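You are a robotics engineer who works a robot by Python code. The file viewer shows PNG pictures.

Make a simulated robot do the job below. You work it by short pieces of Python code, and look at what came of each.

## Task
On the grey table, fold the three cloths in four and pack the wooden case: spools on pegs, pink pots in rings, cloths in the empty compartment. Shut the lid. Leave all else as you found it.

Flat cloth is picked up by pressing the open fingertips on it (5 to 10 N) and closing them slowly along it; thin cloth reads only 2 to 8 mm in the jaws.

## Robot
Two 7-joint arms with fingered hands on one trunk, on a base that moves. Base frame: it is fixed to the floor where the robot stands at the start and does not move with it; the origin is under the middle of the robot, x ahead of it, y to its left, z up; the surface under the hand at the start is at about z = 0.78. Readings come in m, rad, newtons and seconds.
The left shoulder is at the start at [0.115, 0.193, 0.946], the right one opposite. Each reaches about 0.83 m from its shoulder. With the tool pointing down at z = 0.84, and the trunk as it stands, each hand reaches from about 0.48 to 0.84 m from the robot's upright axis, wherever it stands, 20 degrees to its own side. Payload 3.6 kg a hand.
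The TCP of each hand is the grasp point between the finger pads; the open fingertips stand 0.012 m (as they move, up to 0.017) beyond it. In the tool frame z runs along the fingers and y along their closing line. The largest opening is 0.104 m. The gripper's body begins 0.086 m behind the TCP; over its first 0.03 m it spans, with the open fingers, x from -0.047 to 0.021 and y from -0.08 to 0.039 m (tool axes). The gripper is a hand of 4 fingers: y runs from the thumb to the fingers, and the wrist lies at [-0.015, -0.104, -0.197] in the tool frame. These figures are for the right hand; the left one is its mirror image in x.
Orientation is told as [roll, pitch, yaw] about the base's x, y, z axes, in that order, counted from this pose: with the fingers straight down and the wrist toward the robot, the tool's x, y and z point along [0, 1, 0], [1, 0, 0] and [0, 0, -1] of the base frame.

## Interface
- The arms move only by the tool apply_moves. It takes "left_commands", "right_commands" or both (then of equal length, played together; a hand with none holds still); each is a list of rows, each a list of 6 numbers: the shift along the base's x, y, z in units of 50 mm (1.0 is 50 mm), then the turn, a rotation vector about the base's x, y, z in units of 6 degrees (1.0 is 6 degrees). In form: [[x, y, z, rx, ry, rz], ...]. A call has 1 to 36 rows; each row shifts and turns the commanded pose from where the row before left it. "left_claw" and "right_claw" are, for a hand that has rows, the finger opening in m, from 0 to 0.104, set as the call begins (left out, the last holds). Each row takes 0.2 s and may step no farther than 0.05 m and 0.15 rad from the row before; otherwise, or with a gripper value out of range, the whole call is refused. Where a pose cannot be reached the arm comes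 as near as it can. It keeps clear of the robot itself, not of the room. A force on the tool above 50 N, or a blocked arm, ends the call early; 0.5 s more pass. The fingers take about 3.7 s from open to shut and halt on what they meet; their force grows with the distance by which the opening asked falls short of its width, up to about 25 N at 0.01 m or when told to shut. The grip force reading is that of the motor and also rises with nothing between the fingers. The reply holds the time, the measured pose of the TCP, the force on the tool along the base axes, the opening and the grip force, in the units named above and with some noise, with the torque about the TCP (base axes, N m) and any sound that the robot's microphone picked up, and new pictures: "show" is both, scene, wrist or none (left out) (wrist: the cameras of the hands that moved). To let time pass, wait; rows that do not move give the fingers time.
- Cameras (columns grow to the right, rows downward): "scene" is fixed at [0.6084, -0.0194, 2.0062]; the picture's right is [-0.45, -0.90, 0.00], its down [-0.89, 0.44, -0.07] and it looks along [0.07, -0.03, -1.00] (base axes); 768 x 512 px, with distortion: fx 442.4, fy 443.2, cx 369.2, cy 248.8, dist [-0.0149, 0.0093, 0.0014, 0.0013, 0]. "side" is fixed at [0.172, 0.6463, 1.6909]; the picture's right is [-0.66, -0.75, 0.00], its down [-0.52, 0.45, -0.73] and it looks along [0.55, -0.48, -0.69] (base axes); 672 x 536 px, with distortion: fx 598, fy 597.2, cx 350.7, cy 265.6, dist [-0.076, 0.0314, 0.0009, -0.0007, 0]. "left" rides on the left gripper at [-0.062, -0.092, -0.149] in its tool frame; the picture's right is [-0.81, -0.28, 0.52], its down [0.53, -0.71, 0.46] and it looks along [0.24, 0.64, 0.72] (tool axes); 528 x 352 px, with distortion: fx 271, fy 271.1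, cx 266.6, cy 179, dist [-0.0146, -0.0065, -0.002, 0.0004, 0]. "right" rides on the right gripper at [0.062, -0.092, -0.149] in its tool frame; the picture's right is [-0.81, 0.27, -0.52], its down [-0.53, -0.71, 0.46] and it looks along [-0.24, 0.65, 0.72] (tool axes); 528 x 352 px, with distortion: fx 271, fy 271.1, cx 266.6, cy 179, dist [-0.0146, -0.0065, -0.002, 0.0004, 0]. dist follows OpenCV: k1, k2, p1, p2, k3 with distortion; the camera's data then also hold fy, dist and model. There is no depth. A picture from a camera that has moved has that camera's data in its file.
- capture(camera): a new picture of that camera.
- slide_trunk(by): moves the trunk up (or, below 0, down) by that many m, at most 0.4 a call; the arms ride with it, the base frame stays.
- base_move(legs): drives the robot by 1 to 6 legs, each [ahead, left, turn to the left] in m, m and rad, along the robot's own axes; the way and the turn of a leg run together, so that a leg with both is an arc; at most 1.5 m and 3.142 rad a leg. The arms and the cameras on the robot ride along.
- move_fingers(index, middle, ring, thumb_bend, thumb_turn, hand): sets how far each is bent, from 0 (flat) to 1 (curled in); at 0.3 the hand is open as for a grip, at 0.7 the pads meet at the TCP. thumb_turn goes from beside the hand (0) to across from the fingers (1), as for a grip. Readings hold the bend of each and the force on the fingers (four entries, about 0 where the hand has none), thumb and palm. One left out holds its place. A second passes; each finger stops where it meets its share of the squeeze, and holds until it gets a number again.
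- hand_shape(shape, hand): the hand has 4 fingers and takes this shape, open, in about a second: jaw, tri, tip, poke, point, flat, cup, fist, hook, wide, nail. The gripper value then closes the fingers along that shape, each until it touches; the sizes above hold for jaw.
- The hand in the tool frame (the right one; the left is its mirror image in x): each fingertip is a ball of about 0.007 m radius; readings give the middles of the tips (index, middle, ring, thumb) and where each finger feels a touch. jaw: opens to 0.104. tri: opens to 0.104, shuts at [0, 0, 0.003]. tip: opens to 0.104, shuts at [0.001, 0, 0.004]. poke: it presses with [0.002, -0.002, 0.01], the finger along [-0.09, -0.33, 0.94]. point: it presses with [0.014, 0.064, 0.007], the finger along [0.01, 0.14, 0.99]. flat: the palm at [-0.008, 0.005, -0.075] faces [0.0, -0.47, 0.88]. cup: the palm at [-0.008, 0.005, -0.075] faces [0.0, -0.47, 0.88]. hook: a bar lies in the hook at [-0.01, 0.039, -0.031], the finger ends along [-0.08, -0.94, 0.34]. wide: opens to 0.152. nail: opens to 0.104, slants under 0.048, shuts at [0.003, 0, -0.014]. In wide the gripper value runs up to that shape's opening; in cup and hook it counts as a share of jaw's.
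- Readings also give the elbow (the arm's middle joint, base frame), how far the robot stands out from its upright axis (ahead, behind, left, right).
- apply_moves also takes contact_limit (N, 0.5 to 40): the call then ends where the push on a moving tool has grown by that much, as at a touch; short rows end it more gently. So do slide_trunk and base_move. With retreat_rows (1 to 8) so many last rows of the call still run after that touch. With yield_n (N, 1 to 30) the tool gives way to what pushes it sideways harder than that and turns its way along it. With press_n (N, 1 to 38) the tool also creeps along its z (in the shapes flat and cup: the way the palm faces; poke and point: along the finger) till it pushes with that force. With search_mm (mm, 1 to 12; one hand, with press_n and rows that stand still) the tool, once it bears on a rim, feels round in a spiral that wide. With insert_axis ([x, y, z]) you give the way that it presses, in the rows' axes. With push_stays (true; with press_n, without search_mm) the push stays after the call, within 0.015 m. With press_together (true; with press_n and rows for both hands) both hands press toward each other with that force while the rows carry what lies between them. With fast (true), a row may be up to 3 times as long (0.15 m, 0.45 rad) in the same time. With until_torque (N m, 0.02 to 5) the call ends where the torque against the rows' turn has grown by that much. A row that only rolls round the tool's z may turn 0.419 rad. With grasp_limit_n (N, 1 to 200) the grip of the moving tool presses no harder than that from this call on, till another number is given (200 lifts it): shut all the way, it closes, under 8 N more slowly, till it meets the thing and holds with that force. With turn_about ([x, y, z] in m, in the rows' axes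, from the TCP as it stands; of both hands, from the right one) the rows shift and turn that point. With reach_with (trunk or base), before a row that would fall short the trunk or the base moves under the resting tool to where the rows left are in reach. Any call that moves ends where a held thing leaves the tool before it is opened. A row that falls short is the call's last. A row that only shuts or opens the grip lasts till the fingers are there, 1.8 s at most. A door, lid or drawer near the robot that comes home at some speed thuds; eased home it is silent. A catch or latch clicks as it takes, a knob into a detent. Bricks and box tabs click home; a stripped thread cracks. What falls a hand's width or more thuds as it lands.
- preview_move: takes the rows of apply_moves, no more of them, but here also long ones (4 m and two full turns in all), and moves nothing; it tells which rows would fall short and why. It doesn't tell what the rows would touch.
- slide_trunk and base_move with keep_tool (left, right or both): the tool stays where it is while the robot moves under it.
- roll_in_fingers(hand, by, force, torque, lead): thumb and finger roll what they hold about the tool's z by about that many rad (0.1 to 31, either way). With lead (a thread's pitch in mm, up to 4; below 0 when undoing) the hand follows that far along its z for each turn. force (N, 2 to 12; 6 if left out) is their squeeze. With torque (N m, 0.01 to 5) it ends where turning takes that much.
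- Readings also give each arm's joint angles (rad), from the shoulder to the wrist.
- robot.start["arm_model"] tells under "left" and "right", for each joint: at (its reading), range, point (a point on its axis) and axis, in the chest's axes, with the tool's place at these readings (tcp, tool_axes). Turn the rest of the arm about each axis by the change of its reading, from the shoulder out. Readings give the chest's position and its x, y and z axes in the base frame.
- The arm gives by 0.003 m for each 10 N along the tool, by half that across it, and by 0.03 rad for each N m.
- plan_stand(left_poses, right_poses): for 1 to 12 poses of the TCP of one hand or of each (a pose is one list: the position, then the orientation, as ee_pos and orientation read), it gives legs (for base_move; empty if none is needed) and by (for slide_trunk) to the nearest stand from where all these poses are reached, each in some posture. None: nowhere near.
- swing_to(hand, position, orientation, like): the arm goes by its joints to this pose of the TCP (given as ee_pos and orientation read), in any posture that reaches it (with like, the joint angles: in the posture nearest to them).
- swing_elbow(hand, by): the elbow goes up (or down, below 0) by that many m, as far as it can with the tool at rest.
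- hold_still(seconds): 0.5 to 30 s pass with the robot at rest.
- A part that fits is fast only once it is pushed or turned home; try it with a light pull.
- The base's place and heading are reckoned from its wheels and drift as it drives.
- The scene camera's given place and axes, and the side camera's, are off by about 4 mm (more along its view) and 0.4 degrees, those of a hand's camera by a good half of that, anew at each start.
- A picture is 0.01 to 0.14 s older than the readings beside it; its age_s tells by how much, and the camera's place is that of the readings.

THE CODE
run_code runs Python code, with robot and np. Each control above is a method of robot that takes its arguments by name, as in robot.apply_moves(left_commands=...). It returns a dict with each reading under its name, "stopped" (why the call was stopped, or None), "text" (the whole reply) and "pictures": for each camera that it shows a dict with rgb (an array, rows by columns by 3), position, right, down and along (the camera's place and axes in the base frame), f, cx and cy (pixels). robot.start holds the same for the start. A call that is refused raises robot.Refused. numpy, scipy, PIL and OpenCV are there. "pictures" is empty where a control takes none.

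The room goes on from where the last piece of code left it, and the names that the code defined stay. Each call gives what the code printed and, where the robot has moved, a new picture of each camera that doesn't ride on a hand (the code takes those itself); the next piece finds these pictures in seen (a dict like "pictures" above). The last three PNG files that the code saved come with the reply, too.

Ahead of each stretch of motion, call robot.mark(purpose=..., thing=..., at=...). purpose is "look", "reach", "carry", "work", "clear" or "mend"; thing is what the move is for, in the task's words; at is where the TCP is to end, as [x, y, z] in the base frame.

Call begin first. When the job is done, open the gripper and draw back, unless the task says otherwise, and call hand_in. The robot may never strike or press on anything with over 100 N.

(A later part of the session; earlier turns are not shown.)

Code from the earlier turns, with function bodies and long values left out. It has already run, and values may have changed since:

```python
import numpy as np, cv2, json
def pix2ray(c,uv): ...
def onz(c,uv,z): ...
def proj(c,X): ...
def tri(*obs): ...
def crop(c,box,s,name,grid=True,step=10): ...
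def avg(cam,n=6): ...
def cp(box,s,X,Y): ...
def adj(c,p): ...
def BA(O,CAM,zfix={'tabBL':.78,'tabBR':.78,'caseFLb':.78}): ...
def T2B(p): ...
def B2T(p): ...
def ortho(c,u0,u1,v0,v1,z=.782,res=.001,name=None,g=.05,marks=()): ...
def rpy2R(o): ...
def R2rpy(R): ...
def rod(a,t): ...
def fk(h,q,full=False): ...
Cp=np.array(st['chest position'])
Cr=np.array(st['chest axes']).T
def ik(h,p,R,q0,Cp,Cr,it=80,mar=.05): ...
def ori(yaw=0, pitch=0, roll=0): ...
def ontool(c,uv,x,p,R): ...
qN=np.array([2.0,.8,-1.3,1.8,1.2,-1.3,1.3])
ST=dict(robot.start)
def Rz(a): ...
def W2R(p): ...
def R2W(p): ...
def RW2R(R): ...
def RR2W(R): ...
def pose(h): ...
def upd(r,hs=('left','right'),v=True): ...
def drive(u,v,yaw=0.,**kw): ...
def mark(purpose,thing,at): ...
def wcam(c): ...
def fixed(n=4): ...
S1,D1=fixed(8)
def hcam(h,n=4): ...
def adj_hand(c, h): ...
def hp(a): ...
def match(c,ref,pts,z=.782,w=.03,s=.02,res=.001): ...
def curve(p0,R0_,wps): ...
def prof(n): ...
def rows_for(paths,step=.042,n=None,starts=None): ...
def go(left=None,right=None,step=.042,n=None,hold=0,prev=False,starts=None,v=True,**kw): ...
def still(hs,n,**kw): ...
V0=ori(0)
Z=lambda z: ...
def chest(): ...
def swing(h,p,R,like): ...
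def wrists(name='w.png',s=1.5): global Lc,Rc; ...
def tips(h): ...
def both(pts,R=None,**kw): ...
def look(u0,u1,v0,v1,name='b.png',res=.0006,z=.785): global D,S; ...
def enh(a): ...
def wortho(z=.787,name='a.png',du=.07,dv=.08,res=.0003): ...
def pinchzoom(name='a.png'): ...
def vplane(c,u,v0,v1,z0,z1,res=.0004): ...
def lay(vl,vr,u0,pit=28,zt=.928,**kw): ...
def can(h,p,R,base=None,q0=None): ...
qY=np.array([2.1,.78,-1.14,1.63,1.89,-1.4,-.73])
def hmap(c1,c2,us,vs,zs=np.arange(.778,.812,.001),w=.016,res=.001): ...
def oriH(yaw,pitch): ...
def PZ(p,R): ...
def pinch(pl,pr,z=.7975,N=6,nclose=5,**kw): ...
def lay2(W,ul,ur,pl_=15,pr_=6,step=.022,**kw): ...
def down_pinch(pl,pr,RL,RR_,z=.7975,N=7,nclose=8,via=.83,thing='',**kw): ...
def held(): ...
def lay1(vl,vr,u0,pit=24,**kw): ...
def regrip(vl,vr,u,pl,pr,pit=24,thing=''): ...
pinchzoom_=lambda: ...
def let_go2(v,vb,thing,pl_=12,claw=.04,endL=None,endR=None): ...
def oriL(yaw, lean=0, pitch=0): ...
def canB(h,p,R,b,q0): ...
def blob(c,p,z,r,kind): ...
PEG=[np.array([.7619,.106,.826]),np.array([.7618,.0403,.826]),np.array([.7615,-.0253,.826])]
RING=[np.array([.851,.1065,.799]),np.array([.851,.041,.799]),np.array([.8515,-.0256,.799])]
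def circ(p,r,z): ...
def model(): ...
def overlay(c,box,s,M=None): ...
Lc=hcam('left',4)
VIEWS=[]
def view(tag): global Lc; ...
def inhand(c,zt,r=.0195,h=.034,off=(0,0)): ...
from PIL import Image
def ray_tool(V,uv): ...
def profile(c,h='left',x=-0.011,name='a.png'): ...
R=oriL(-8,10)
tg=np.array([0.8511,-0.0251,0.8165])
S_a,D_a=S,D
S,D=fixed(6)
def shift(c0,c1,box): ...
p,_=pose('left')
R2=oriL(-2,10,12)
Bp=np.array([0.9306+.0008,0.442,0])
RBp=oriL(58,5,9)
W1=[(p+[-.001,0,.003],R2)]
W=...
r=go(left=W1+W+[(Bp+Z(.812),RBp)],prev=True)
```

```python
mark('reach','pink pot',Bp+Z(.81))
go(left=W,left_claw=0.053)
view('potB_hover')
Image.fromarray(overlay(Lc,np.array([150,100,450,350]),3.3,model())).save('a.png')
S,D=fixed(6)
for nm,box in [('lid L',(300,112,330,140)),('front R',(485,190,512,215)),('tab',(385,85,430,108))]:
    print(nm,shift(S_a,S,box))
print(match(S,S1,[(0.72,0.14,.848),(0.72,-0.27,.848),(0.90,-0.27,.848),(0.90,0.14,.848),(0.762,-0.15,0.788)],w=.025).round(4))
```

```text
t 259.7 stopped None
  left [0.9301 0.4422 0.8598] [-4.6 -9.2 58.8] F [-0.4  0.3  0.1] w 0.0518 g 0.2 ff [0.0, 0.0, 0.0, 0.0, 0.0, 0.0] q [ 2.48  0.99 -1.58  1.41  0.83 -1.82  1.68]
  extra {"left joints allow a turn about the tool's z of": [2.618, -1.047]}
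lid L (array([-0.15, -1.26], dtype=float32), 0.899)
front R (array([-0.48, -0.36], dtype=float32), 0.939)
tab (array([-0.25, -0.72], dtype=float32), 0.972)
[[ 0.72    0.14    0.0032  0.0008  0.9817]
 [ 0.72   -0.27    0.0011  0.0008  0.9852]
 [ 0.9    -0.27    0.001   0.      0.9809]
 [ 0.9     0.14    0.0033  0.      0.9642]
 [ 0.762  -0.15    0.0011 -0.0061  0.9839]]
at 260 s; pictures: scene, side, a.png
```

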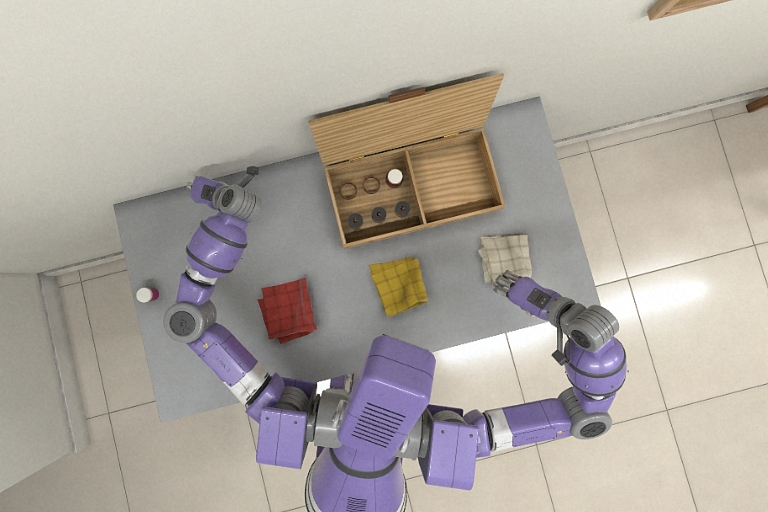

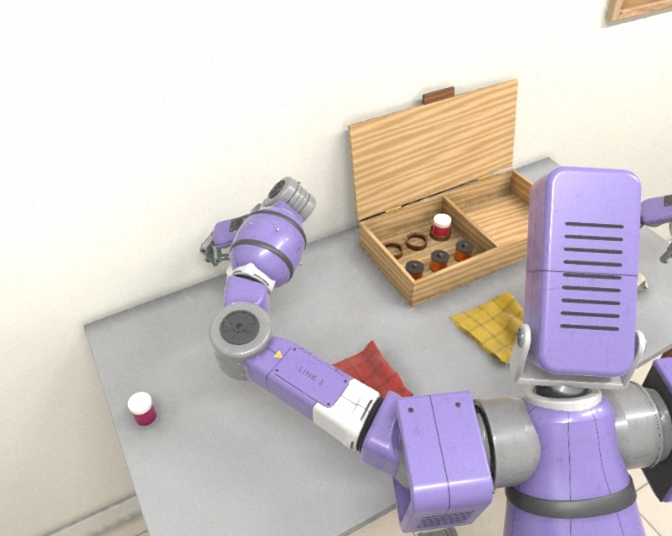

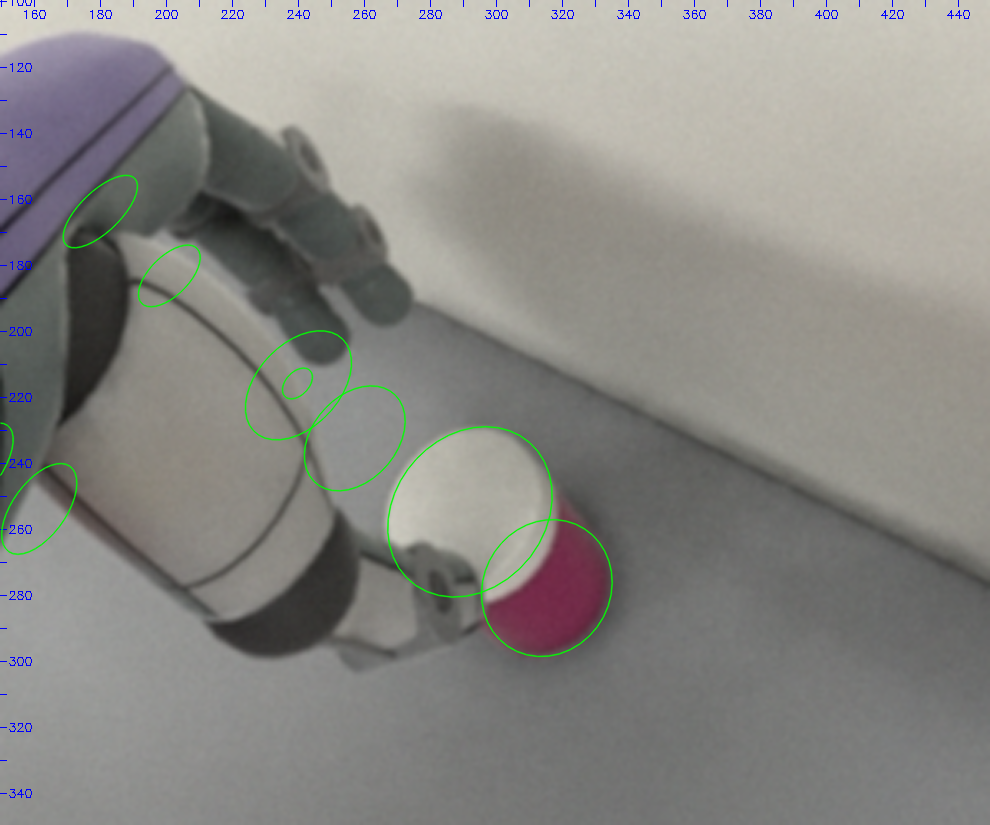

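```python
RING=np.array(RING,float);PEG=np.array(PEG,float)
for X in (RING,PEG):
    X[:,0]+=0.001+0.0022*(X[:,1]+.27)/.41;X[:,1]+=0.0012
print(RING)
tg=np.array([0.9307,0.4422,0.8092])
mark('reach','pink pot',tg)
r=go(left=[(np.array([tg[0],tg[1],0.845]),RBp),(tg,RBp)],step=.018)
still(('left',),4,left_claw=0.,grasp_limit_n=9)
view('potB_grip')
p,_=pose('left')
Image.fromarray(overlay(Lc,np.array([180,140,400,330]),4,[circ(p,.0195,.827),circ(p,.0175,.78)])).save('b.png')
R=oriL(8,5,9)
t2=RING[1]*[1,1,0]+[0.0003,-0.0003,0]
W=[(np.array([p[0]-.003,p[1],0.85]),RBp),(np.array([0.895,0.39,0.90]),oriL(50,5,9)),(np.array([0.852,0.17,0.912]),oriL(18,5,9)),(t2+[-.002,.025,.90],R),(t2+Z(.862),R)]
r=go(left=W,prev=True)
if 'every row is in reach' in r['text'] and 0.026<ST['left_width']<0.04:
    mark('carry','pink pot',t2+Z(.817))
    go(left=W)
    view('potB_ring')
    p,_=pose('left')
    M=model()+[circ(p,.0195,p[2]+.0178),circ(p,.0175,p[2]-.0292)]
    Image.fromarray(overlay(Lc,np.array([180,140,400,330]),4.5,M)).save('a.png')
```

```text
[[ 0.85402024  0.1077      0.799     ]
 [ 0.85366878  0.0422      0.799     ]
 [ 0.85381141 -0.0244      0.799     ]]
t 260.9 stopped None
  left [0.9302 0.4423 0.8089] [-5.3 -9.  58.9] F [-0.5  0.2  0.2] w 0.0518 g 0.0 ff [0.1, 0.1, 0.0, 0.0, 0.0, 0.1] q [ 2.37  1.02 -1.58  1.45  0.8  -1.75  1.77]
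  extra {"left joints allow a turn about the tool's z of": [2.618, -1.047]}
t 263.4 stopped None
  left [0.93   0.4423 0.809 ] [-5.3 -8.9 58.9] F [-0.5  0.2  0.4] w 0.0292 g 7.9 ff [5.8, 2.5, 0.0, 0.0, 8.1, 0.0] q [ 2.37  1.02 -1.58  1.45  0.8  -1.75  1.77]
  extra {'left_mean force': [-0.45, 0.24, 0.47], 'left_touch': [[-0.0077, 0.0169, 0.0037], [0.0056, 0.0159, 0.0025], None, [0.0002, -0.0197, 0.0045]], 'right_mean force': [0.08, 0.44, -0.33], "left joints allow a turn about the tool's z of": [2.618, -1.047]}
14 every row is in reach
left fingertips at the last pose, as now bent (base frame): [[0.857, -0.146, 0.861], [0.857, -0.128, 0.861], [0.823, -0.104, 0.923], [0.811, -0.134, 0.855]]
t 266.7 stopped None
  left [0.8542 0.0413 0.8619] [-5.1 -8.7  8.4] F [-0.6  0.3 -0.6] w 0.0284 g 9.0 ff [6.2, 2.7, 0.0, 0.0, 9.2, 0.0] q [ 2.44  0.34 -1.51  1.38  0.9  -1.61  1.54]
  extra {'left_touch': [[-0.0075, 0.0167, 0.0037], [0.0059, 0.0153, 0.0021], None, [-0.0006, -0.0205, 0.0043]], "left joints allow a turn about the tool's z of": [2.094, -1.047]}
at 267 s; pictures: scene, side, b.png, a.png
```

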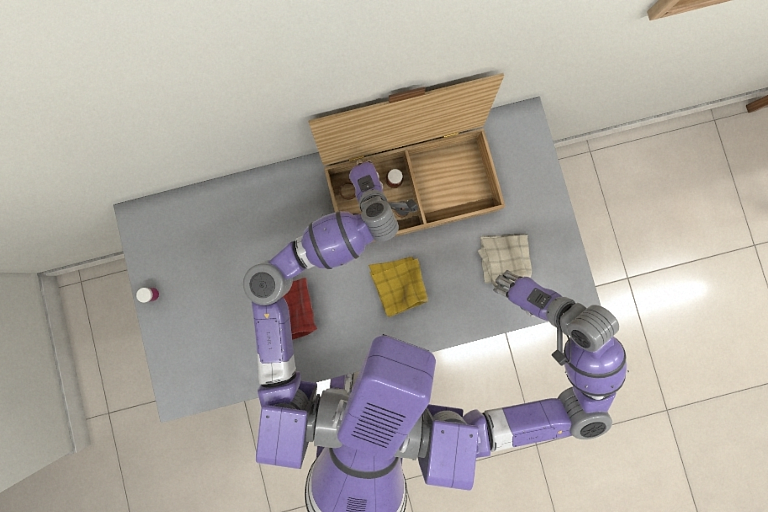

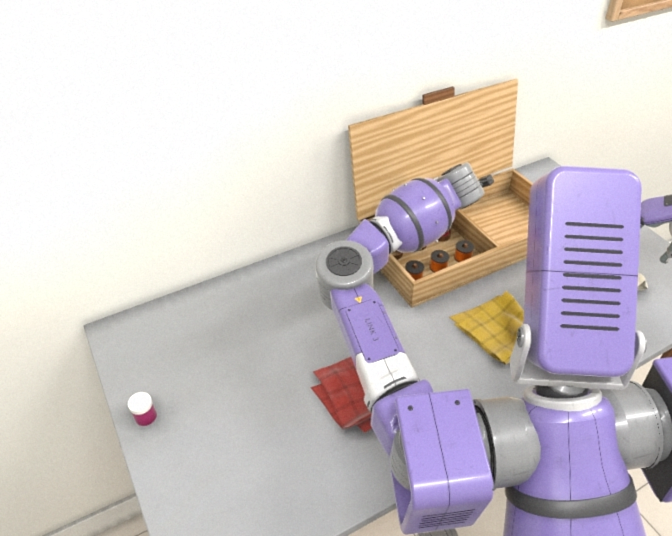

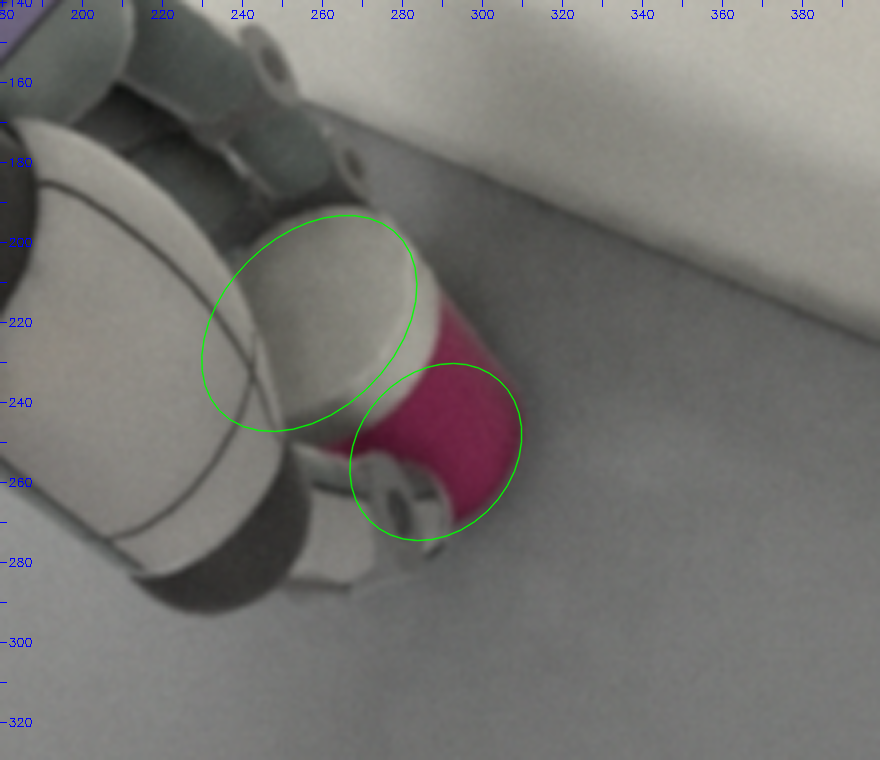

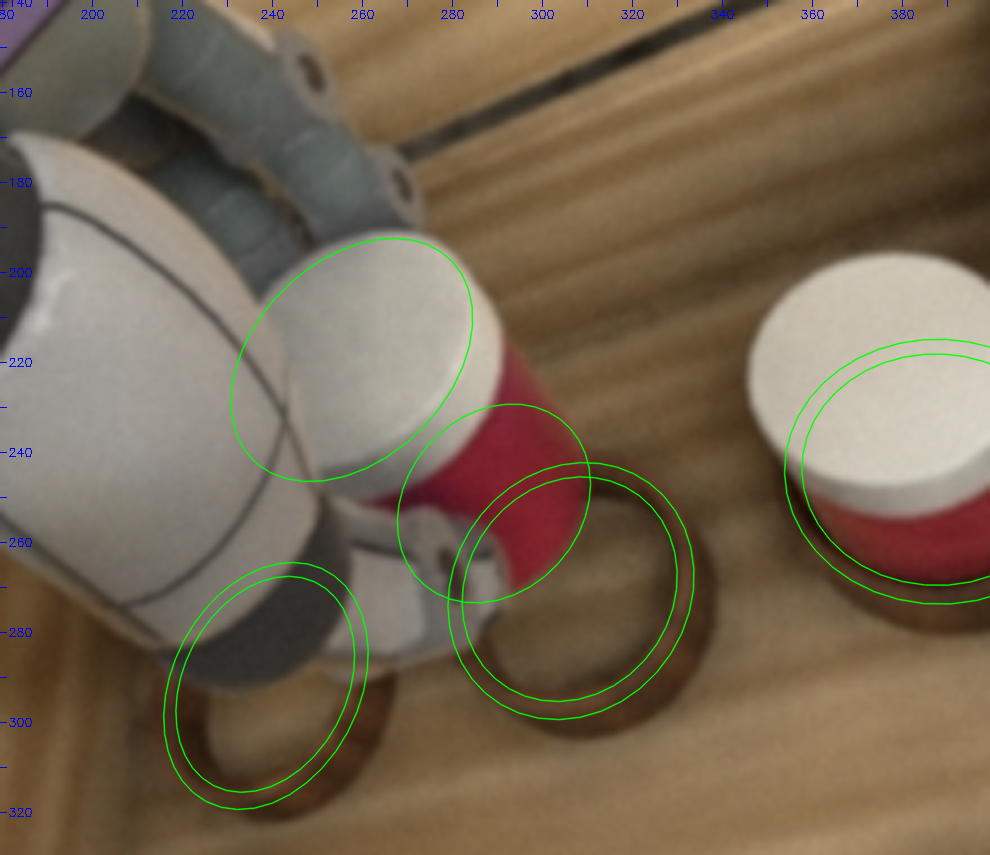

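```python
tg=np.array([0.8527,0.042,0.8160])
mark('carry','pink pot',tg)
r=go(left=[(np.array([tg[0],tg[1],0.85]),R),(tg,R)],step=.006,contact_limit=4)
view('potB_seat')
crop(Lc,(180,140,400,330),4.5,'a.png');
S_b=S;S,D=fixed(4)
for nm,box in [('lid L',(300,112,330,140)),('front R',(485,190,512,215)),('tab',(385,85,430,108))]:
    print(nm,shift(S_b,S,box))
```

```text
t 269.3 stopped None
  left [0.853  0.0427 0.817 ] [-5.  -9.4  8.9] F [-0.3 -0.2  0.7] w 0.0292 g 8.5 ff [6.9, 2.7, 0.0, 0.1, 9.8, 0.0] q [ 2.38  0.35 -1.56  1.43  0.84 -1.58  1.62]
  extra {'left_touch': [[-0.0081, 0.0168, 0.0045], [0.0055, 0.0146, 0.0029], None, [-0.0006, -0.0206, 0.0042]], "left joints allow a turn about the tool's z of": [2.269, -1.047]}
lid L (array([-0.02, -0.04], dtype=float32), 0.992)
front R (array([0.04, 0.  ], dtype=float32), 0.998)
tab (array([0.  , 0.01], dtype=float32), 0.999)
at 269 s; pictures: scene, side, a.png
```

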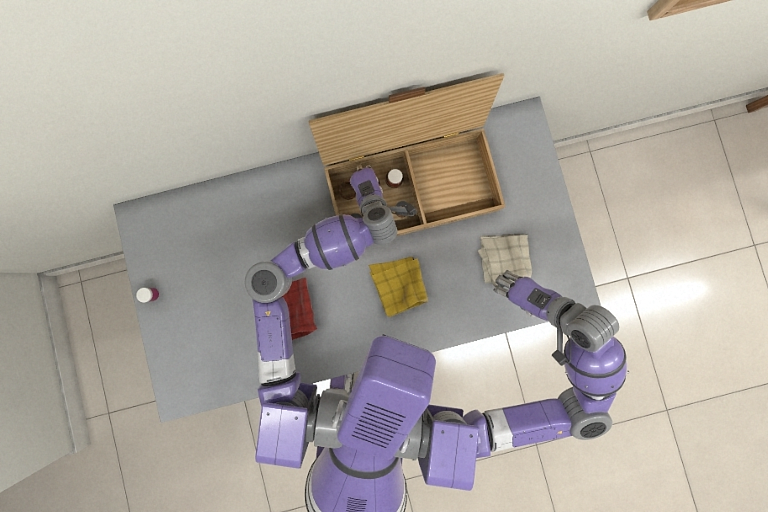

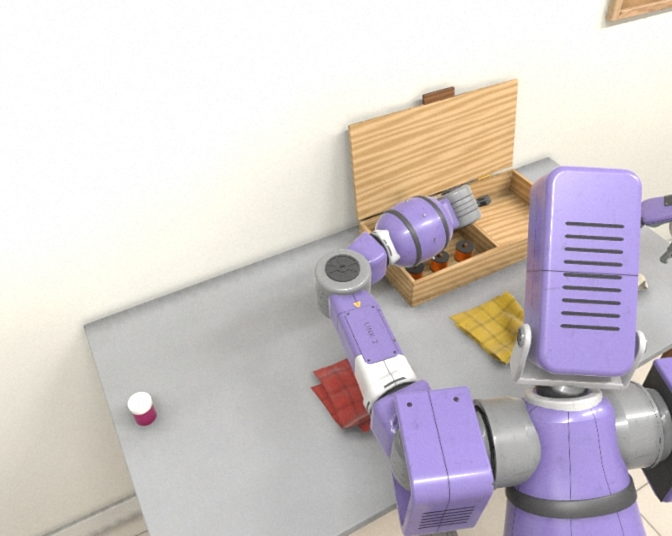

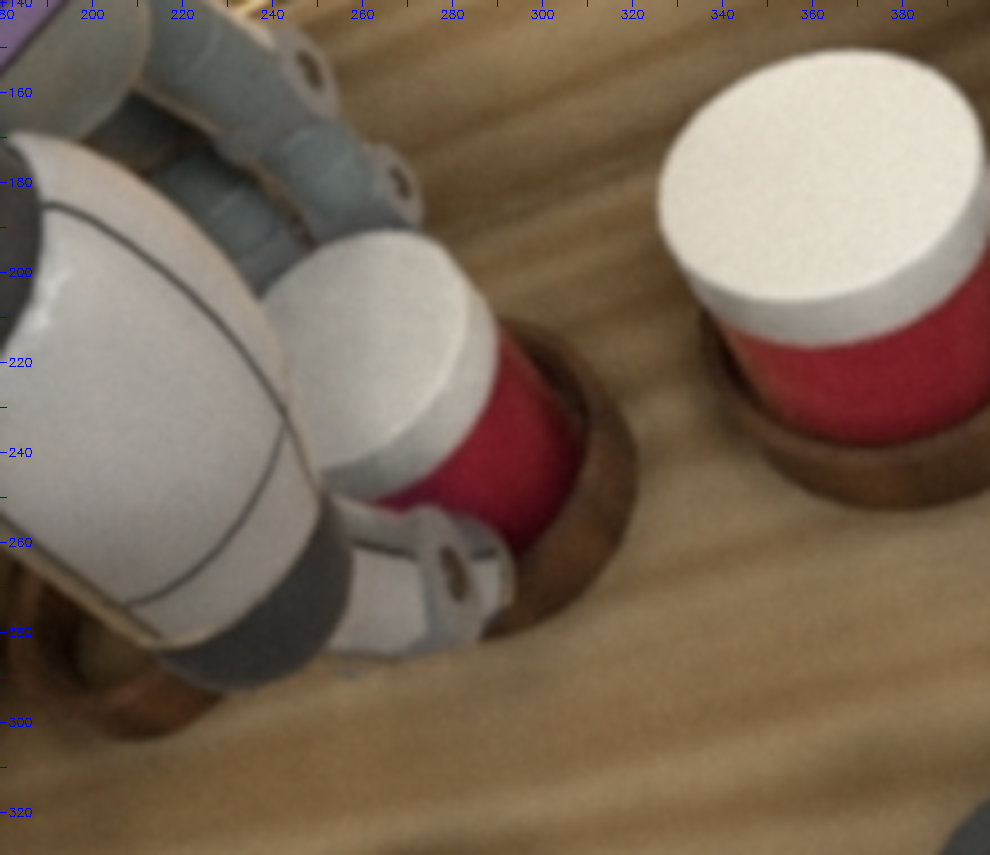

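```python
p,_=pose('left')
R2=oriL(8,5,12)
Cq=np.array([0.7107+.002,0.7045+.0005,0]);RCq=oriL(35,0,10)
W1=[(p+[0,0,.002],R2)]
W=[(np.array([p[0]-.001,p[1],0.86]),R2),(np.array([0.84,0.10,0.905]),oriL(10,4,12)),(np.array([0.755,0.52,0.905]),oriL(28,1,10)),(Cq+[.003,-.02,.885],RCq),(Cq+Z(.86),RCq)]
r=go(left=W1+W+[(Cq+Z(.81),RCq)],prev=True)
print(can('left',RING[0]*[1,1,0]+Z(.817),oriL(3,0,10)))
if 'every row is in reach' in r['text']:
    mark('clear','pink pot',[p[0],p[1],.90])
    go(left=W1,n=3,left_claw=0.047)
    mark('reach','pink pot',Cq+Z(.81))
    go(left=W)
    view('potC_hover')
    Image.fromarray(overlay(Lc,np.array([150,100,450,350]),3.3,[circ(Cq,.0195,.827),circ(Cq,.0175,.78)])).save('a.png')
```

```text
22 every row is in reach
left fingertips at the last pose, as now bent (base frame): [[0.858, 0.543, 0.809], [0.849, 0.56, 0.809], [0.81, 0.56, 0.873], [0.811, 0.534, 0.802]]
(array([ 2.2945398 ,  0.54793868, -1.44225004,  1.63119426,  0.76850576, -1.63134031,  1.44348496]), np.float64(9.962967628712352e-05))
t 270.3 stopped None
  left [0.8528 0.0428 0.8179] [ -5.1 -11.9   8.9] F [-0.4  0.  -0.6] w 0.0428 g 0.1 ff [0.0, 0.0, 0.1, 0.0, 0.0, 0.0] q [ 2.38  0.36 -1.58  1.46  0.8  -1.58  1.65]
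  extra {"left joints allow a turn about the tool's z of": [2.269, -1.047]}
t 274.8 stopped None
  left [0.7132 0.7047 0.8601] [-0.1 -9.9 35.1] F [-0.4  0.2 -0.2] w 0.047 g 0.1 ff [0.1, 0.0, 0.0, 0.0, 0.0, 0.1] q [ 2.59  2.1  -1.41  2.02  1.   -1.47  0.8 ]
  extra {"left joints allow a turn about the tool's z of": [2.094, -0.873]}
at 275 s; pictures: scene, side, a.png
```

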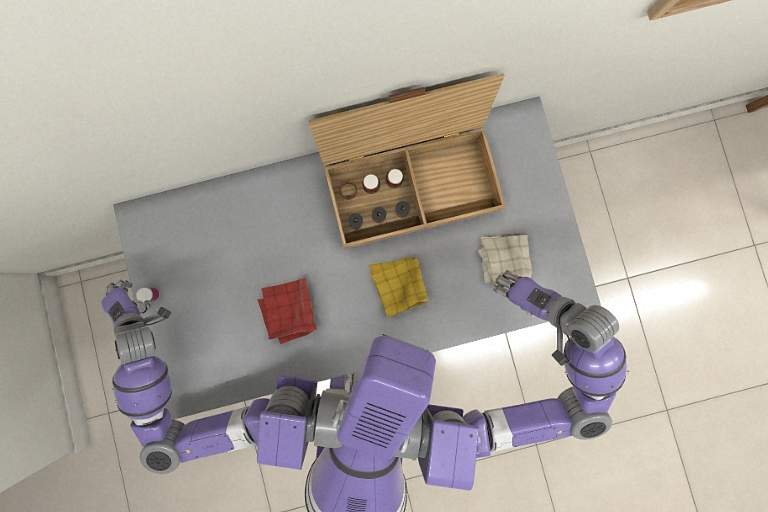

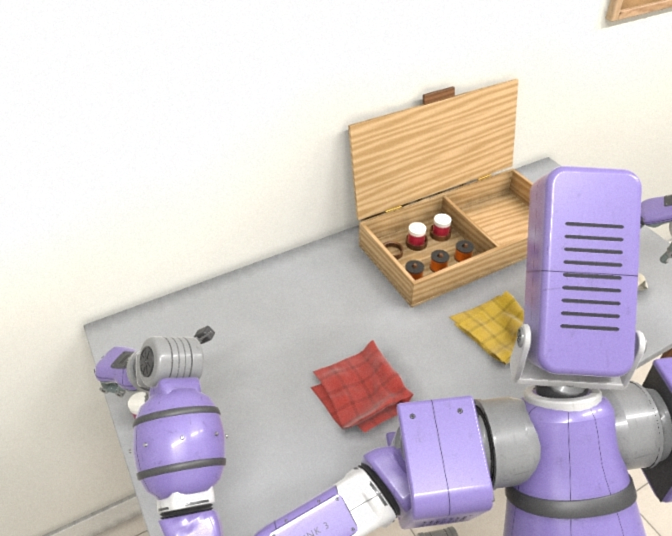

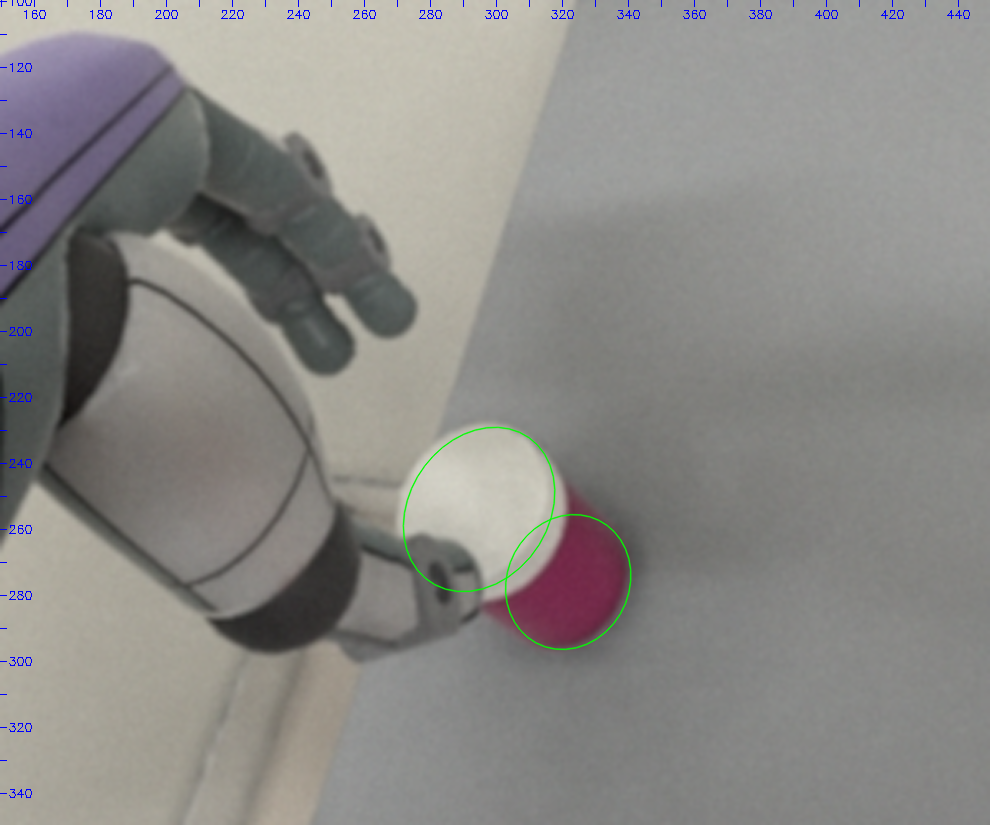

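```python
tg=np.array([0.7133,0.7059,0.8092])
mark('reach','pink pot',tg)
r=go(left=[(np.array([tg[0],tg[1],0.845]),RCq),(tg,RCq)],step=.016,left_claw=.053)
still(('left',),4,left_claw=0.,grasp_limit_n=9)
p,_=pose('left')
R=oriL(3,0,10)
t1=RING[0]*[1,1,0]+[-0.001,-0.0003,0]
W=[(np.array([p[0],p[1],0.85]),RCq),(np.array([0.735,0.62,0.90]),oriL(30,0,10)),(np.array([0.835,0.22,0.915]),oriL(7,0,10)),(t1+[-.002,.015,.905],R),(t1+Z(.862),R)]
r=go(left=W,prev=True)
if 'every row is in reach' in r['text'] and 0.026<ST['left_width']<0.04:
    mark('carry','pink pot',t1+Z(.817))
    go(left=W)
    view('potC_ring')
    p,_=pose('left')
    M=model()+[circ(p,.0195,p[2]+.0178),circ(p,.0175,p[2]-.0292)]
    Image.fromarray(overlay(Lc,np.array([180,140,400,330]),4.5,M)).save('a.png')
```

```text
t 276.2 stopped None
  left [0.7131 0.7057 0.8094] [ 0.  -9.9 35.1] F [-0.5 -0.  -0.1] w 0.0524 g 0.2 ff [0.0, 0.0, 0.1, 0.0, 0.1, 0.0] q [ 2.58  2.16 -1.57  2.05  0.92 -1.33  0.87]
  extra {"left joints allow a turn about the tool's z of": [2.443, -1.047]}
t 278.5 stopped None
  left [0.7132 0.7056 0.8094] [ 0.  -9.9 35.1] F [-0.5 -0.   0. ] w 0.0319 g 7.5 ff [4.4, 2.3, 0.1, 0.0, 7.0, 0.0] q [ 2.58  2.16 -1.57  2.05  0.92 -1.33  0.87]
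  extra {'left_mean force': [-0.46, 0.14, 0.08], 'left_touch': [[-0.0085, 0.0171, 0.0032], [0.0054, 0.0164, 0.0033], None, [-0.0013, -0.0203, 0.0035]], 'right_mean force': [-0.04, 0.38, -0.28], "left joints allow a turn about the tool's z of": [2.443, -1.047]}
19 every row is in reach
left fingertips at the last pose, as now bent (base frame): [[0.869, -0.083, 0.862], [0.871, -0.065, 0.862], [0.835, -0.043, 0.924], [0.824, -0.067, 0.854]]
t 282.8 stopped None
  left [0.8526 0.1072 0.8618] [ -0.1 -10.2   2.8] F [-0.5  0.1 -0.5] w 0.0304 g 8.8 ff [5.4, 3.2, 0.0, 0.0, 8.1, 0.0] q [ 2.41  0.54 -1.47  1.61  0.86 -1.65  1.42]
  extra {'left_touch': [[-0.0078, 0.0178, 0.0025], [0.0059, 0.016, 0.0026], None, [-0.0019, -0.0197, 0.0039]], "left joints allow a turn about the tool's z of": [2.269, -1.396]}
at 283 s; pictures: scene, side, a.png
```

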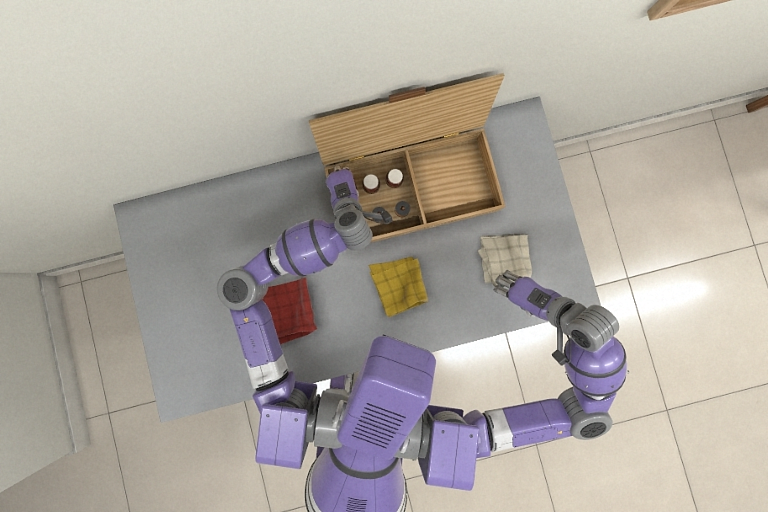

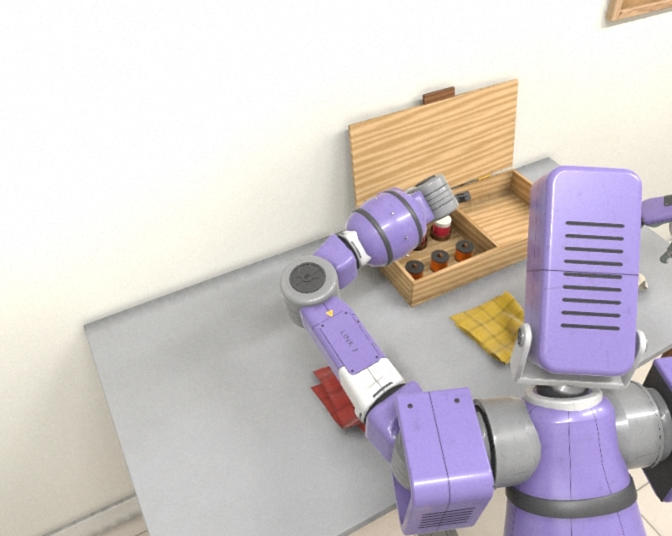

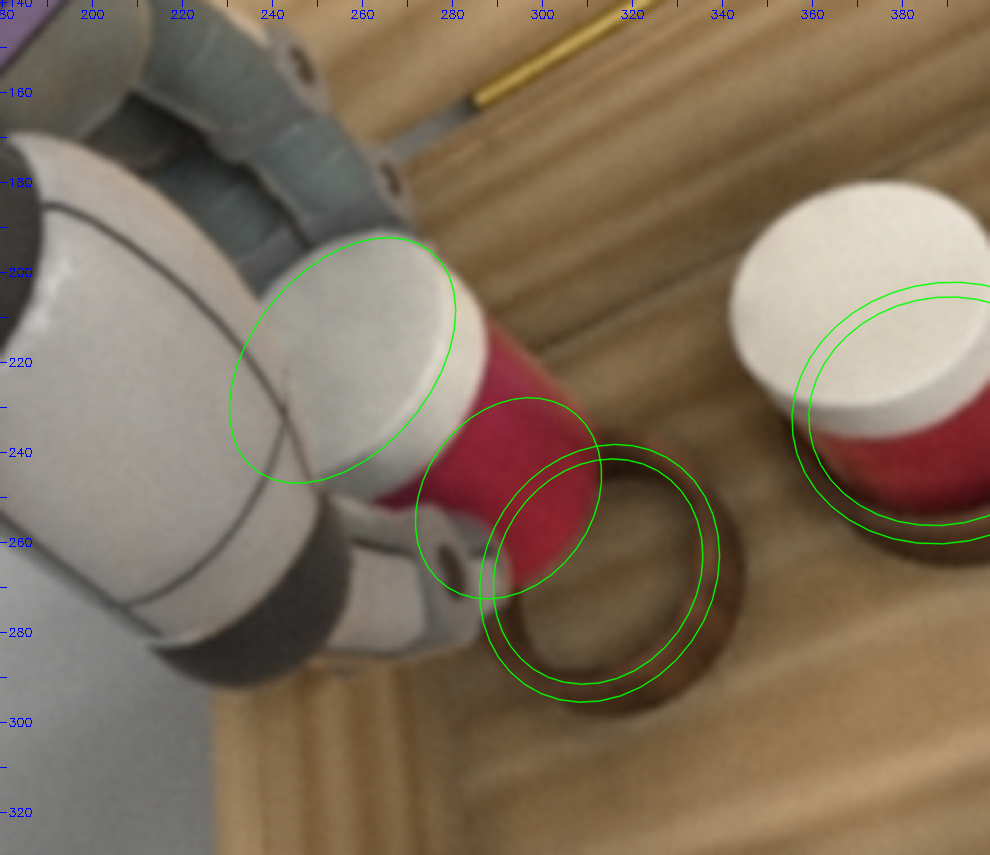

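```python
tg=np.array([0.8536,0.1073,0.8163])
mark('carry','pink pot',tg)
r=go(left=[(np.array([tg[0],tg[1],0.85]),R),(tg,R)],step=.006,contact_limit=4)
view('potC_seat')
crop(Lc,(180,140,400,330),4.5,'a.png');
S,D=fixed(6)
for nm,box in [('lid L',(300,112,330,140)),('front R',(485,190,512,215)),('tab',(385,85,430,108))]:
    print(nm,shift(S_b,S,box))
print(qN,qY,PZ,V0)
```

```text
t 285.2 stopped None
  left [0.8539 0.1077 0.8173] [-0.  -9.8  2.8] F [-0.2  0.3  1. ] w 0.0308 g 9.1 ff [5.5, 3.6, 0.0, 0.0, 8.4, 0.1] q [ 2.34  0.55 -1.51  1.63  0.81 -1.6   1.47]
  extra {'left_touch': [[-0.0078, 0.0168, 0.0032], [0.0059, 0.015, 0.0025], None, [-0.001, -0.0196, 0.0038]], "left joints allow a turn about the tool's z of": [2.443, -1.571]}
lid L (array([-0.25, -0.04], dtype=float32), 0.969)
front R (array([0.13, 0.12], dtype=float32), 0.988)
tab (array([ 0.08, -0.  ], dtype=float32), 0.998)
[ 2.   0.8 -1.3  1.8  1.2 -1.3  1.3] [ 2.1   0.78 -1.14  1.63  1.89 -1.4  -0.73] <function PZ at 0x7f7c9b8de520> [[ 0.  1.  0.]
 [ 1.  0.  0.]
 [ 0.  0. -1.]]
at 285 s; pictures: scene, side, a.png
```

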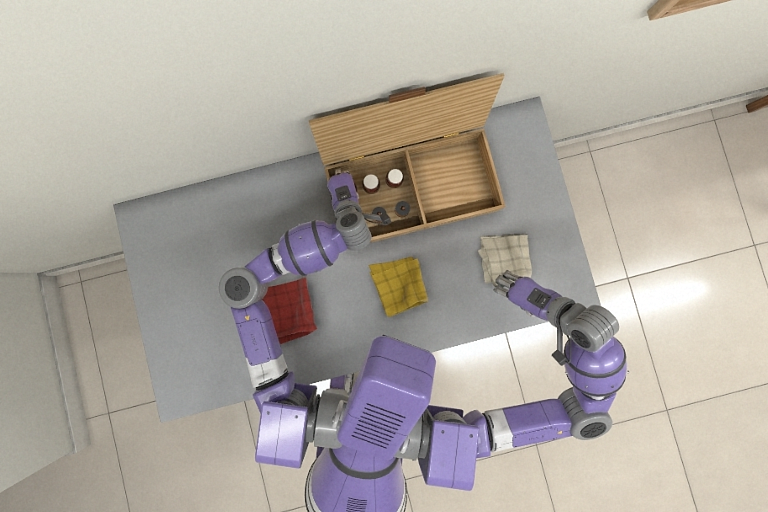

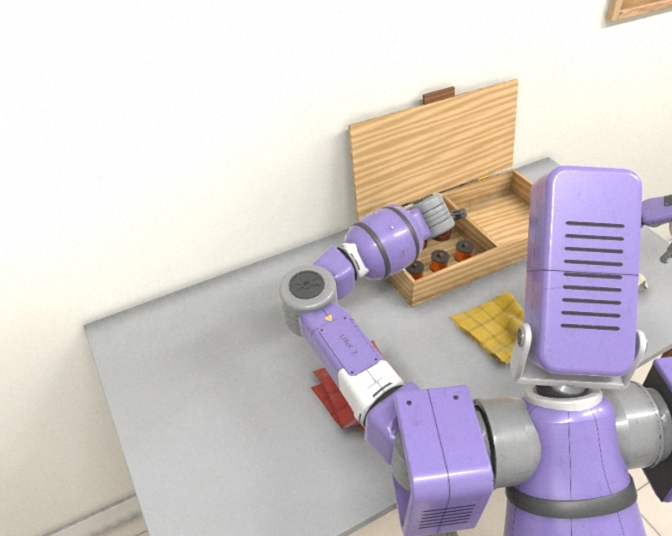

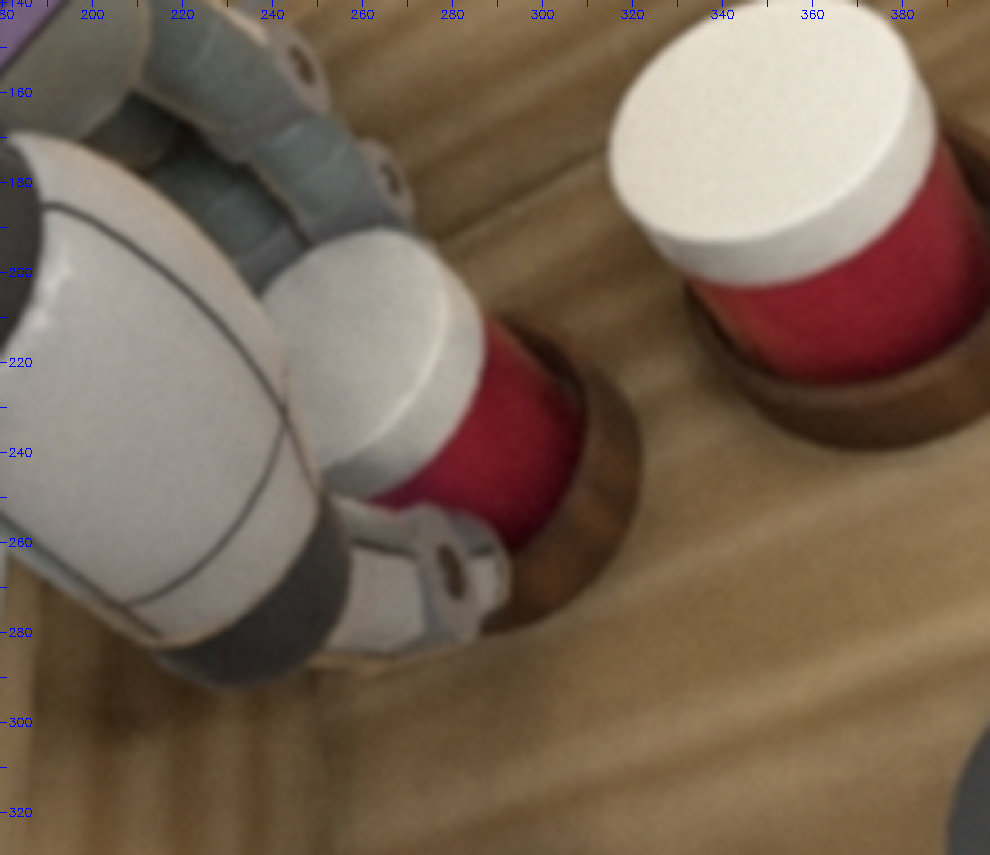

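```python
print(Cp,Cr); print(chest())
print({h:[j['range'] for j in robot.start['arm_model'][h]['joints']] if 'joints' in robot.start['arm_model'][h] else robot.start['arm_model'][h] for h in('left',)})
print(ST['right_joint angles'])
def best(h,p,R,b):
    o=[]
    for q0 in (qY,qN):
        q,e=canB(h,p,R,b,q0);o.append((e,q))
        if e<1e-3: break
    e,q=min(o,key=lambda x:x[0]);return e,q
for b in [(0.16,0.237,-22.4),(0.16,0.237,-10),(0.16,0.237,0),(0.16,0.15,0),(0.16,0.08,0),(0.16,0.08,10),(0.16,0.0,10),(0.16,0.0,20)]:
    el,ql=best('left',[.535,.29,.797],ori(-90,12),b);er,qr=best('right',[.622,.29,.797],ori(90,4),b)
    print(b,round(el,4),ql.round(2),round(er,4),qr.round(2))
```

```text
[0.1001 0.     0.9591] [[ 0.7572  0.      0.6532]
 [ 0.      1.      0.    ]
 [-0.6532  0.      0.7572]]
(array([0.2881, 0.1467, 0.9606]), array([[ 0.6264,  0.5634,  0.5387],
       [-0.4272,  0.8262, -0.3673],
       [-0.652 ,  0.    ,  0.7582]]))
{'left': {'at': [-0.62762, 1.50011, 2.1958, 1.97851, 1.6825, -1.75336, 0.35622], 'range': [[-1.15192, 2.96706], [-0.40143, 2.56563], [-2.56563, 2.56563], [0.03491, 2.51327], [-2.86234, 2.86234], [-2.00713, 2.00713], [-3.00197, 3.00197]], 'point': [[0.02, 0.1246, 0.0], [0.02, 0.1926, 0.0], [0.0161, 0.286, -0.0053], [0.0071, 0.5055, 0.0113], [0.0076, 0.5012, 0.1079], [0.0111, 0.4341, 0.2918], [0.0649, 0.4341, 0.2801]], 'axis': [[0.0, -1.0, 0.0], [0.8095, 0.0, -0.5872], [0.0414, -0.9975, 0.0571], [0.9991, 0.0413, -0.0037], [-0.0177, 0.3431, -0.9392], [-0.074, -0.9372, -0.3409], [-0.9773, 0.0002, 0.2117]], 'slides': [False, False, False, False, False, False, False], 'tcp': [0.219, 0.419, 0.2106], 'tool_axes': [[0.0002, 1.0, 0.0], [0.7573, -0.0002, 0.6531], [0.6531, -0.0001, -0.7573]]}}
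[2.222, 1.318, -0.81, 1.82, 2.051, -1.665, -0.386]
(0.16, 0.237, -22.4) 0.0747 [ 1.55  1.65 -0.6   2.41  2.02 -1.07 -0.52] 0.0 [ 2.2  -0.04 -1.33  1.57  1.66 -1.19 -0.4 ]
(0.16, 0.237, -10) 0.0494 [ 1.9   1.15 -0.89  2.41  1.74 -1.26 -0.25] 0.0 [ 2.18  0.27 -1.3   1.81  1.62 -1.18 -0.25]
(0.16, 0.237, 0) 0.0227 [ 2.    0.9  -1.04  2.41  1.61 -1.26 -0.16] 0.0 [ 2.16  0.52 -1.27  1.98  1.59 -1.18 -0.15]
(0.16, 0.15, 0) 0.0204 [ 1.91  1.29 -0.95  2.41  1.87 -1.17 -0.55] 0.0001 [ 2.21  0.25 -1.33  1.8   1.51 -1.15 -0.06]
(0.16, 0.08, 0) 0.0012 [ 1.89  1.6  -0.99  2.41  2.05 -1.09 -0.88] 0.0 [ 2.23  0.04 -1.36  1.6   1.48 -1.13 -0.04]
(0.16, 0.08, 10) 0.0 [ 1.96  1.24 -1.03  2.33  1.93 -1.19 -0.77] 0.0 [ 2.22  0.29 -1.35  1.79  1.44 -1.15  0.08]
(0.16, 0.0, 10) 0.0 [ 1.9   1.43 -0.99  2.18  2.1  -1.26 -1.1 ] 0.0 [ 2.25  0.04 -1.38  1.5   1.42 -1.12  0.05]
(0.16, 0.0, 20) 0.0 [ 1.97  1.09 -1.03  2.08  2.   -1.34 -1.03] 0.0 [ 2.24  0.3  -1.36  1.7   1.38 -1.15  0.18]
at 285 s; pictures: none, as the robot has not moved
```

```python
def poses(pl_=12,pr_=4,PL=20,PR=14):
    return dict(red=([.535,.29,.797],ori(-90,pl_),[.622,.29,.797],ori(90,pr_)),
      yel=([.522,-.024,.797],ori(-90,pl_),[.608,-.024,.797],ori(90,pr_)),
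      bei=([.518,-.325,.797],ori(-90,pl_),[.603,-.33,.797],ori(90,pr_)),
      hi=([.76,-.10,1.0],ori(-90,PL,5),[.846,-.10,1.0],ori(90,PR,5)),
      mid=([.76,-.12,.91],ori(-90,PL,20),[.846,-.12,.91],ori(90,PR,20)),
      end=([.76,-.21,.835],ori(-90,PL,28),[.846,-.21,.835],ori(90,PR,28)))
import itertools
P=poses()
for b in itertools.product([.16],[-.16,-.12,-.08,-.04,0.],[0,8,16]):
    s=''
    for k,(pl,RL,pr,RR_) in P.items():
        el,ql=best('left',pl,RL,b);er,qr=best('right',pr,RR_,b)
        s+=' %s %3d/%3d (e%.1f %.1f)'%(k,el*1000,er*1000,ql[3],qr[3])
    print(b,s)
```

```text
(0.16, -0.16, 0)  red   0/176 (e1.7 1.1) yel  31/  0 (e2.4 1.9) bei   0/  0 (e2.2 2.1) hi   0/  0 (e1.4 0.2) mid   0/  0 (e1.5 1.0) end   0/  0 (e1.4 1.1)
(0.16, -0.16, 8)  red   0/118 (e1.7 1.0) yel  11/  0 (e2.4 2.0) bei   0/  0 (e2.0 2.2) hi   0/  0 (e1.2 0.8) mid   0/  0 (e1.3 1.2) end   0/  0 (e1.1 1.3)
(0.16, -0.16, 16)  red   0/ 31 (e1.7 0.9) yel   0/  0 (e2.4 2.1) bei   0/  0 (e1.9 2.3) hi   0/  0 (e1.0 1.0) mid   0/  0 (e1.1 1.4) end   4/  0 (e0.9 1.4)
(0.16, -0.12, 0)  red   0/141 (e1.9 1.1) yel  34/  0 (e2.4 2.0) bei   0/  0 (e2.0 2.1) hi   0/  0 (e1.3 0.5) mid   0/  0 (e1.4 1.0) end   0/  0 (e1.2 1.1)
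(0.16, -0.12, 8)  red   0/ 60 (e1.9 1.0) yel  12/  0 (e2.4 2.1) bei   0/  0 (e1.9 2.1) hi   0/  0 (e1.2 0.9) mid   0/  0 (e1.2 1.2) end   0/  0 (e1.0 1.2)
(0.16, -0.12, 16)  red   0/  0 (e1.8 1.0) yel   0/  0 (e2.4 2.2) bei   0/  0 (e1.8 2.2) hi   0/  0 (e0.9 1.1) mid   0/  0 (e1.0 1.4) end  58/  0 (e0.9 1.4)
(0.16, -0.08, 0)  red   0/100 (e2.0 1.1) yel  33/  0 (e2.4 2.0) bei   0/  0 (e1.9 2.0) hi   0/  0 (e1.3 0.6) mid   0/  0 (e1.3 1.0) end   0/  0 (e1.1 1.0)
(0.16, -0.08, 8)  red   0/  0 (e2.0 1.1) yel   9/  0 (e2.4 2.2) bei   0/  0 (e1.8 2.1) hi   0/  0 (e1.1 0.9) mid   0/  0 (e1.1 1.2) end  22/  0 (e0.9 1.2)
(0.16, -0.08, 16)  red   0/  0 (e1.9 1.3) yel   0/  0 (e2.3 2.3) bei  57/  0 (e1.7 2.1) hi   0/  0 (e0.9 1.1) mid   0/  0 (e0.9 1.4) end 106/  0 (e1.0 1.3)
(0.16, -0.04, 0)  red   0/ 28 (e2.1 1.1) yel  25/  0 (e2.4 2.1) bei   0/  0 (e1.7 1.9) hi   0/  0 (e1.2 0.6) mid   0/  0 (e1.2 1.0) end   0/  0 (e0.8 0.9)
(0.16, -0.04, 8)  red   0/  0 (e2.1 1.3) yel   1/  0 (e2.4 2.2) bei  47/  0 (e1.6 2.0) hi   0/  0 (e1.0 0.9) mid   0/  0 (e1.0 1.2) end  72/  0 (e0.9 1.1)
(0.16, -0.04, 16)  red   0/  0 (e2.0 1.5) yel   0/  0 (e2.3 2.3) bei 129/  0 (e1.6 2.0) hi   0/  0 (e0.7 1.1) mid  23/  0 (e0.9 1.3) end 147/  0 (e0.9 1.2)
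(0.16, 0.0, 0)  red   0/  0 (e2.2 1.3) yel  13/  0 (e2.4 2.1) bei  25/  0 (e1.6 1.8) hi   0/  0 (e1.1 0.6) mid   0/  0 (e1.1 1.0) end  40/  0 (e0.8 0.8)
(0.16, 0.0, 8)  red   0/  0 (e2.2 1.5) yel   0/  0 (e2.4 2.2) bei 123/  0 (e1.5 1.9) hi   0/  0 (e0.9 0.9) mid   0/  0 (e0.8 1.2) end 114/  0 (e0.9 1.0)
(0.16, 0.0, 16)  red   0/  0 (e2.1 1.6) yel   0/  0 (e2.2 2.3) bei 201/  0 (e1.5 1.9) hi  10/  0 (e0.7 1.0) mid  48/  0 (e0.9 1.3) end 182/  0 (e1.0 1.1)
at 285 s; pictures: none, as the robot has not moved
```

```python
a=ortho(S_b,0.46,0.69,0.23,0.46,res=.0004,z=.788,g=.02)
b=ortho(S,0.46,0.69,-0.08,0.15,res=.0004,z=.788,g=.02)
Image.fromarray(np.hstack([enh(a) if False else a,b])).save('a.png')
Rc=hcam('right',4)
a=ortho(Rc,0.46,0.69,-0.08,0.15,res=.0004,z=.788,g=.02)
b=ortho(S,0.46,0.69,-0.39,-0.16,res=.0004,z=.788,g=.02)
Image.fromarray(np.hstack([a,b])).save('b.png')
print(hmap(S,Rc,np.arange(.64,.485,-.02),np.arange(.10,-.04,-.015),zs=np.arange(.778,.82,.001))[0])
print([v[0] for v in VIEWS])
```

```text
[[ 4  4  3  3  4  5  7  9 11 12]
 [ 7  8  8  8 10 10 11 12 13 15]
 [ 9 10 11  9  8  8 10 11 39 16]
 [10 10 10  9  8  7 23 25 28 17]
 [10 10  8  8  9 20 23 24 29 16]
 [ 9  9  8  8 -2 25 26 27 24 16]
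 [10 11 11 11 -2 31 33 33 26 17]
 [13 14 18 19 22 -2 -2 -2 -2 16]]
['spA gripped', 'peg3 hover', 'spA_hover2', 'spA_seat', 'spB_hover', 'spB_grip', 'spB_peg', 'spB_seat', 'spC_hover', 'spC_grip', 'spC_peg', 'spC_seat', 'potA_hover', 'potA_grip', 'potA_ring', 'potA_seat', 'potA_rel', 'potB_hover', 'potB_grip', 'potB_ring', 'potB_seat', 'potC_hover', 'potC_ring', 'potC_seat']
at 285 s; pictures: a.png, b.png
```

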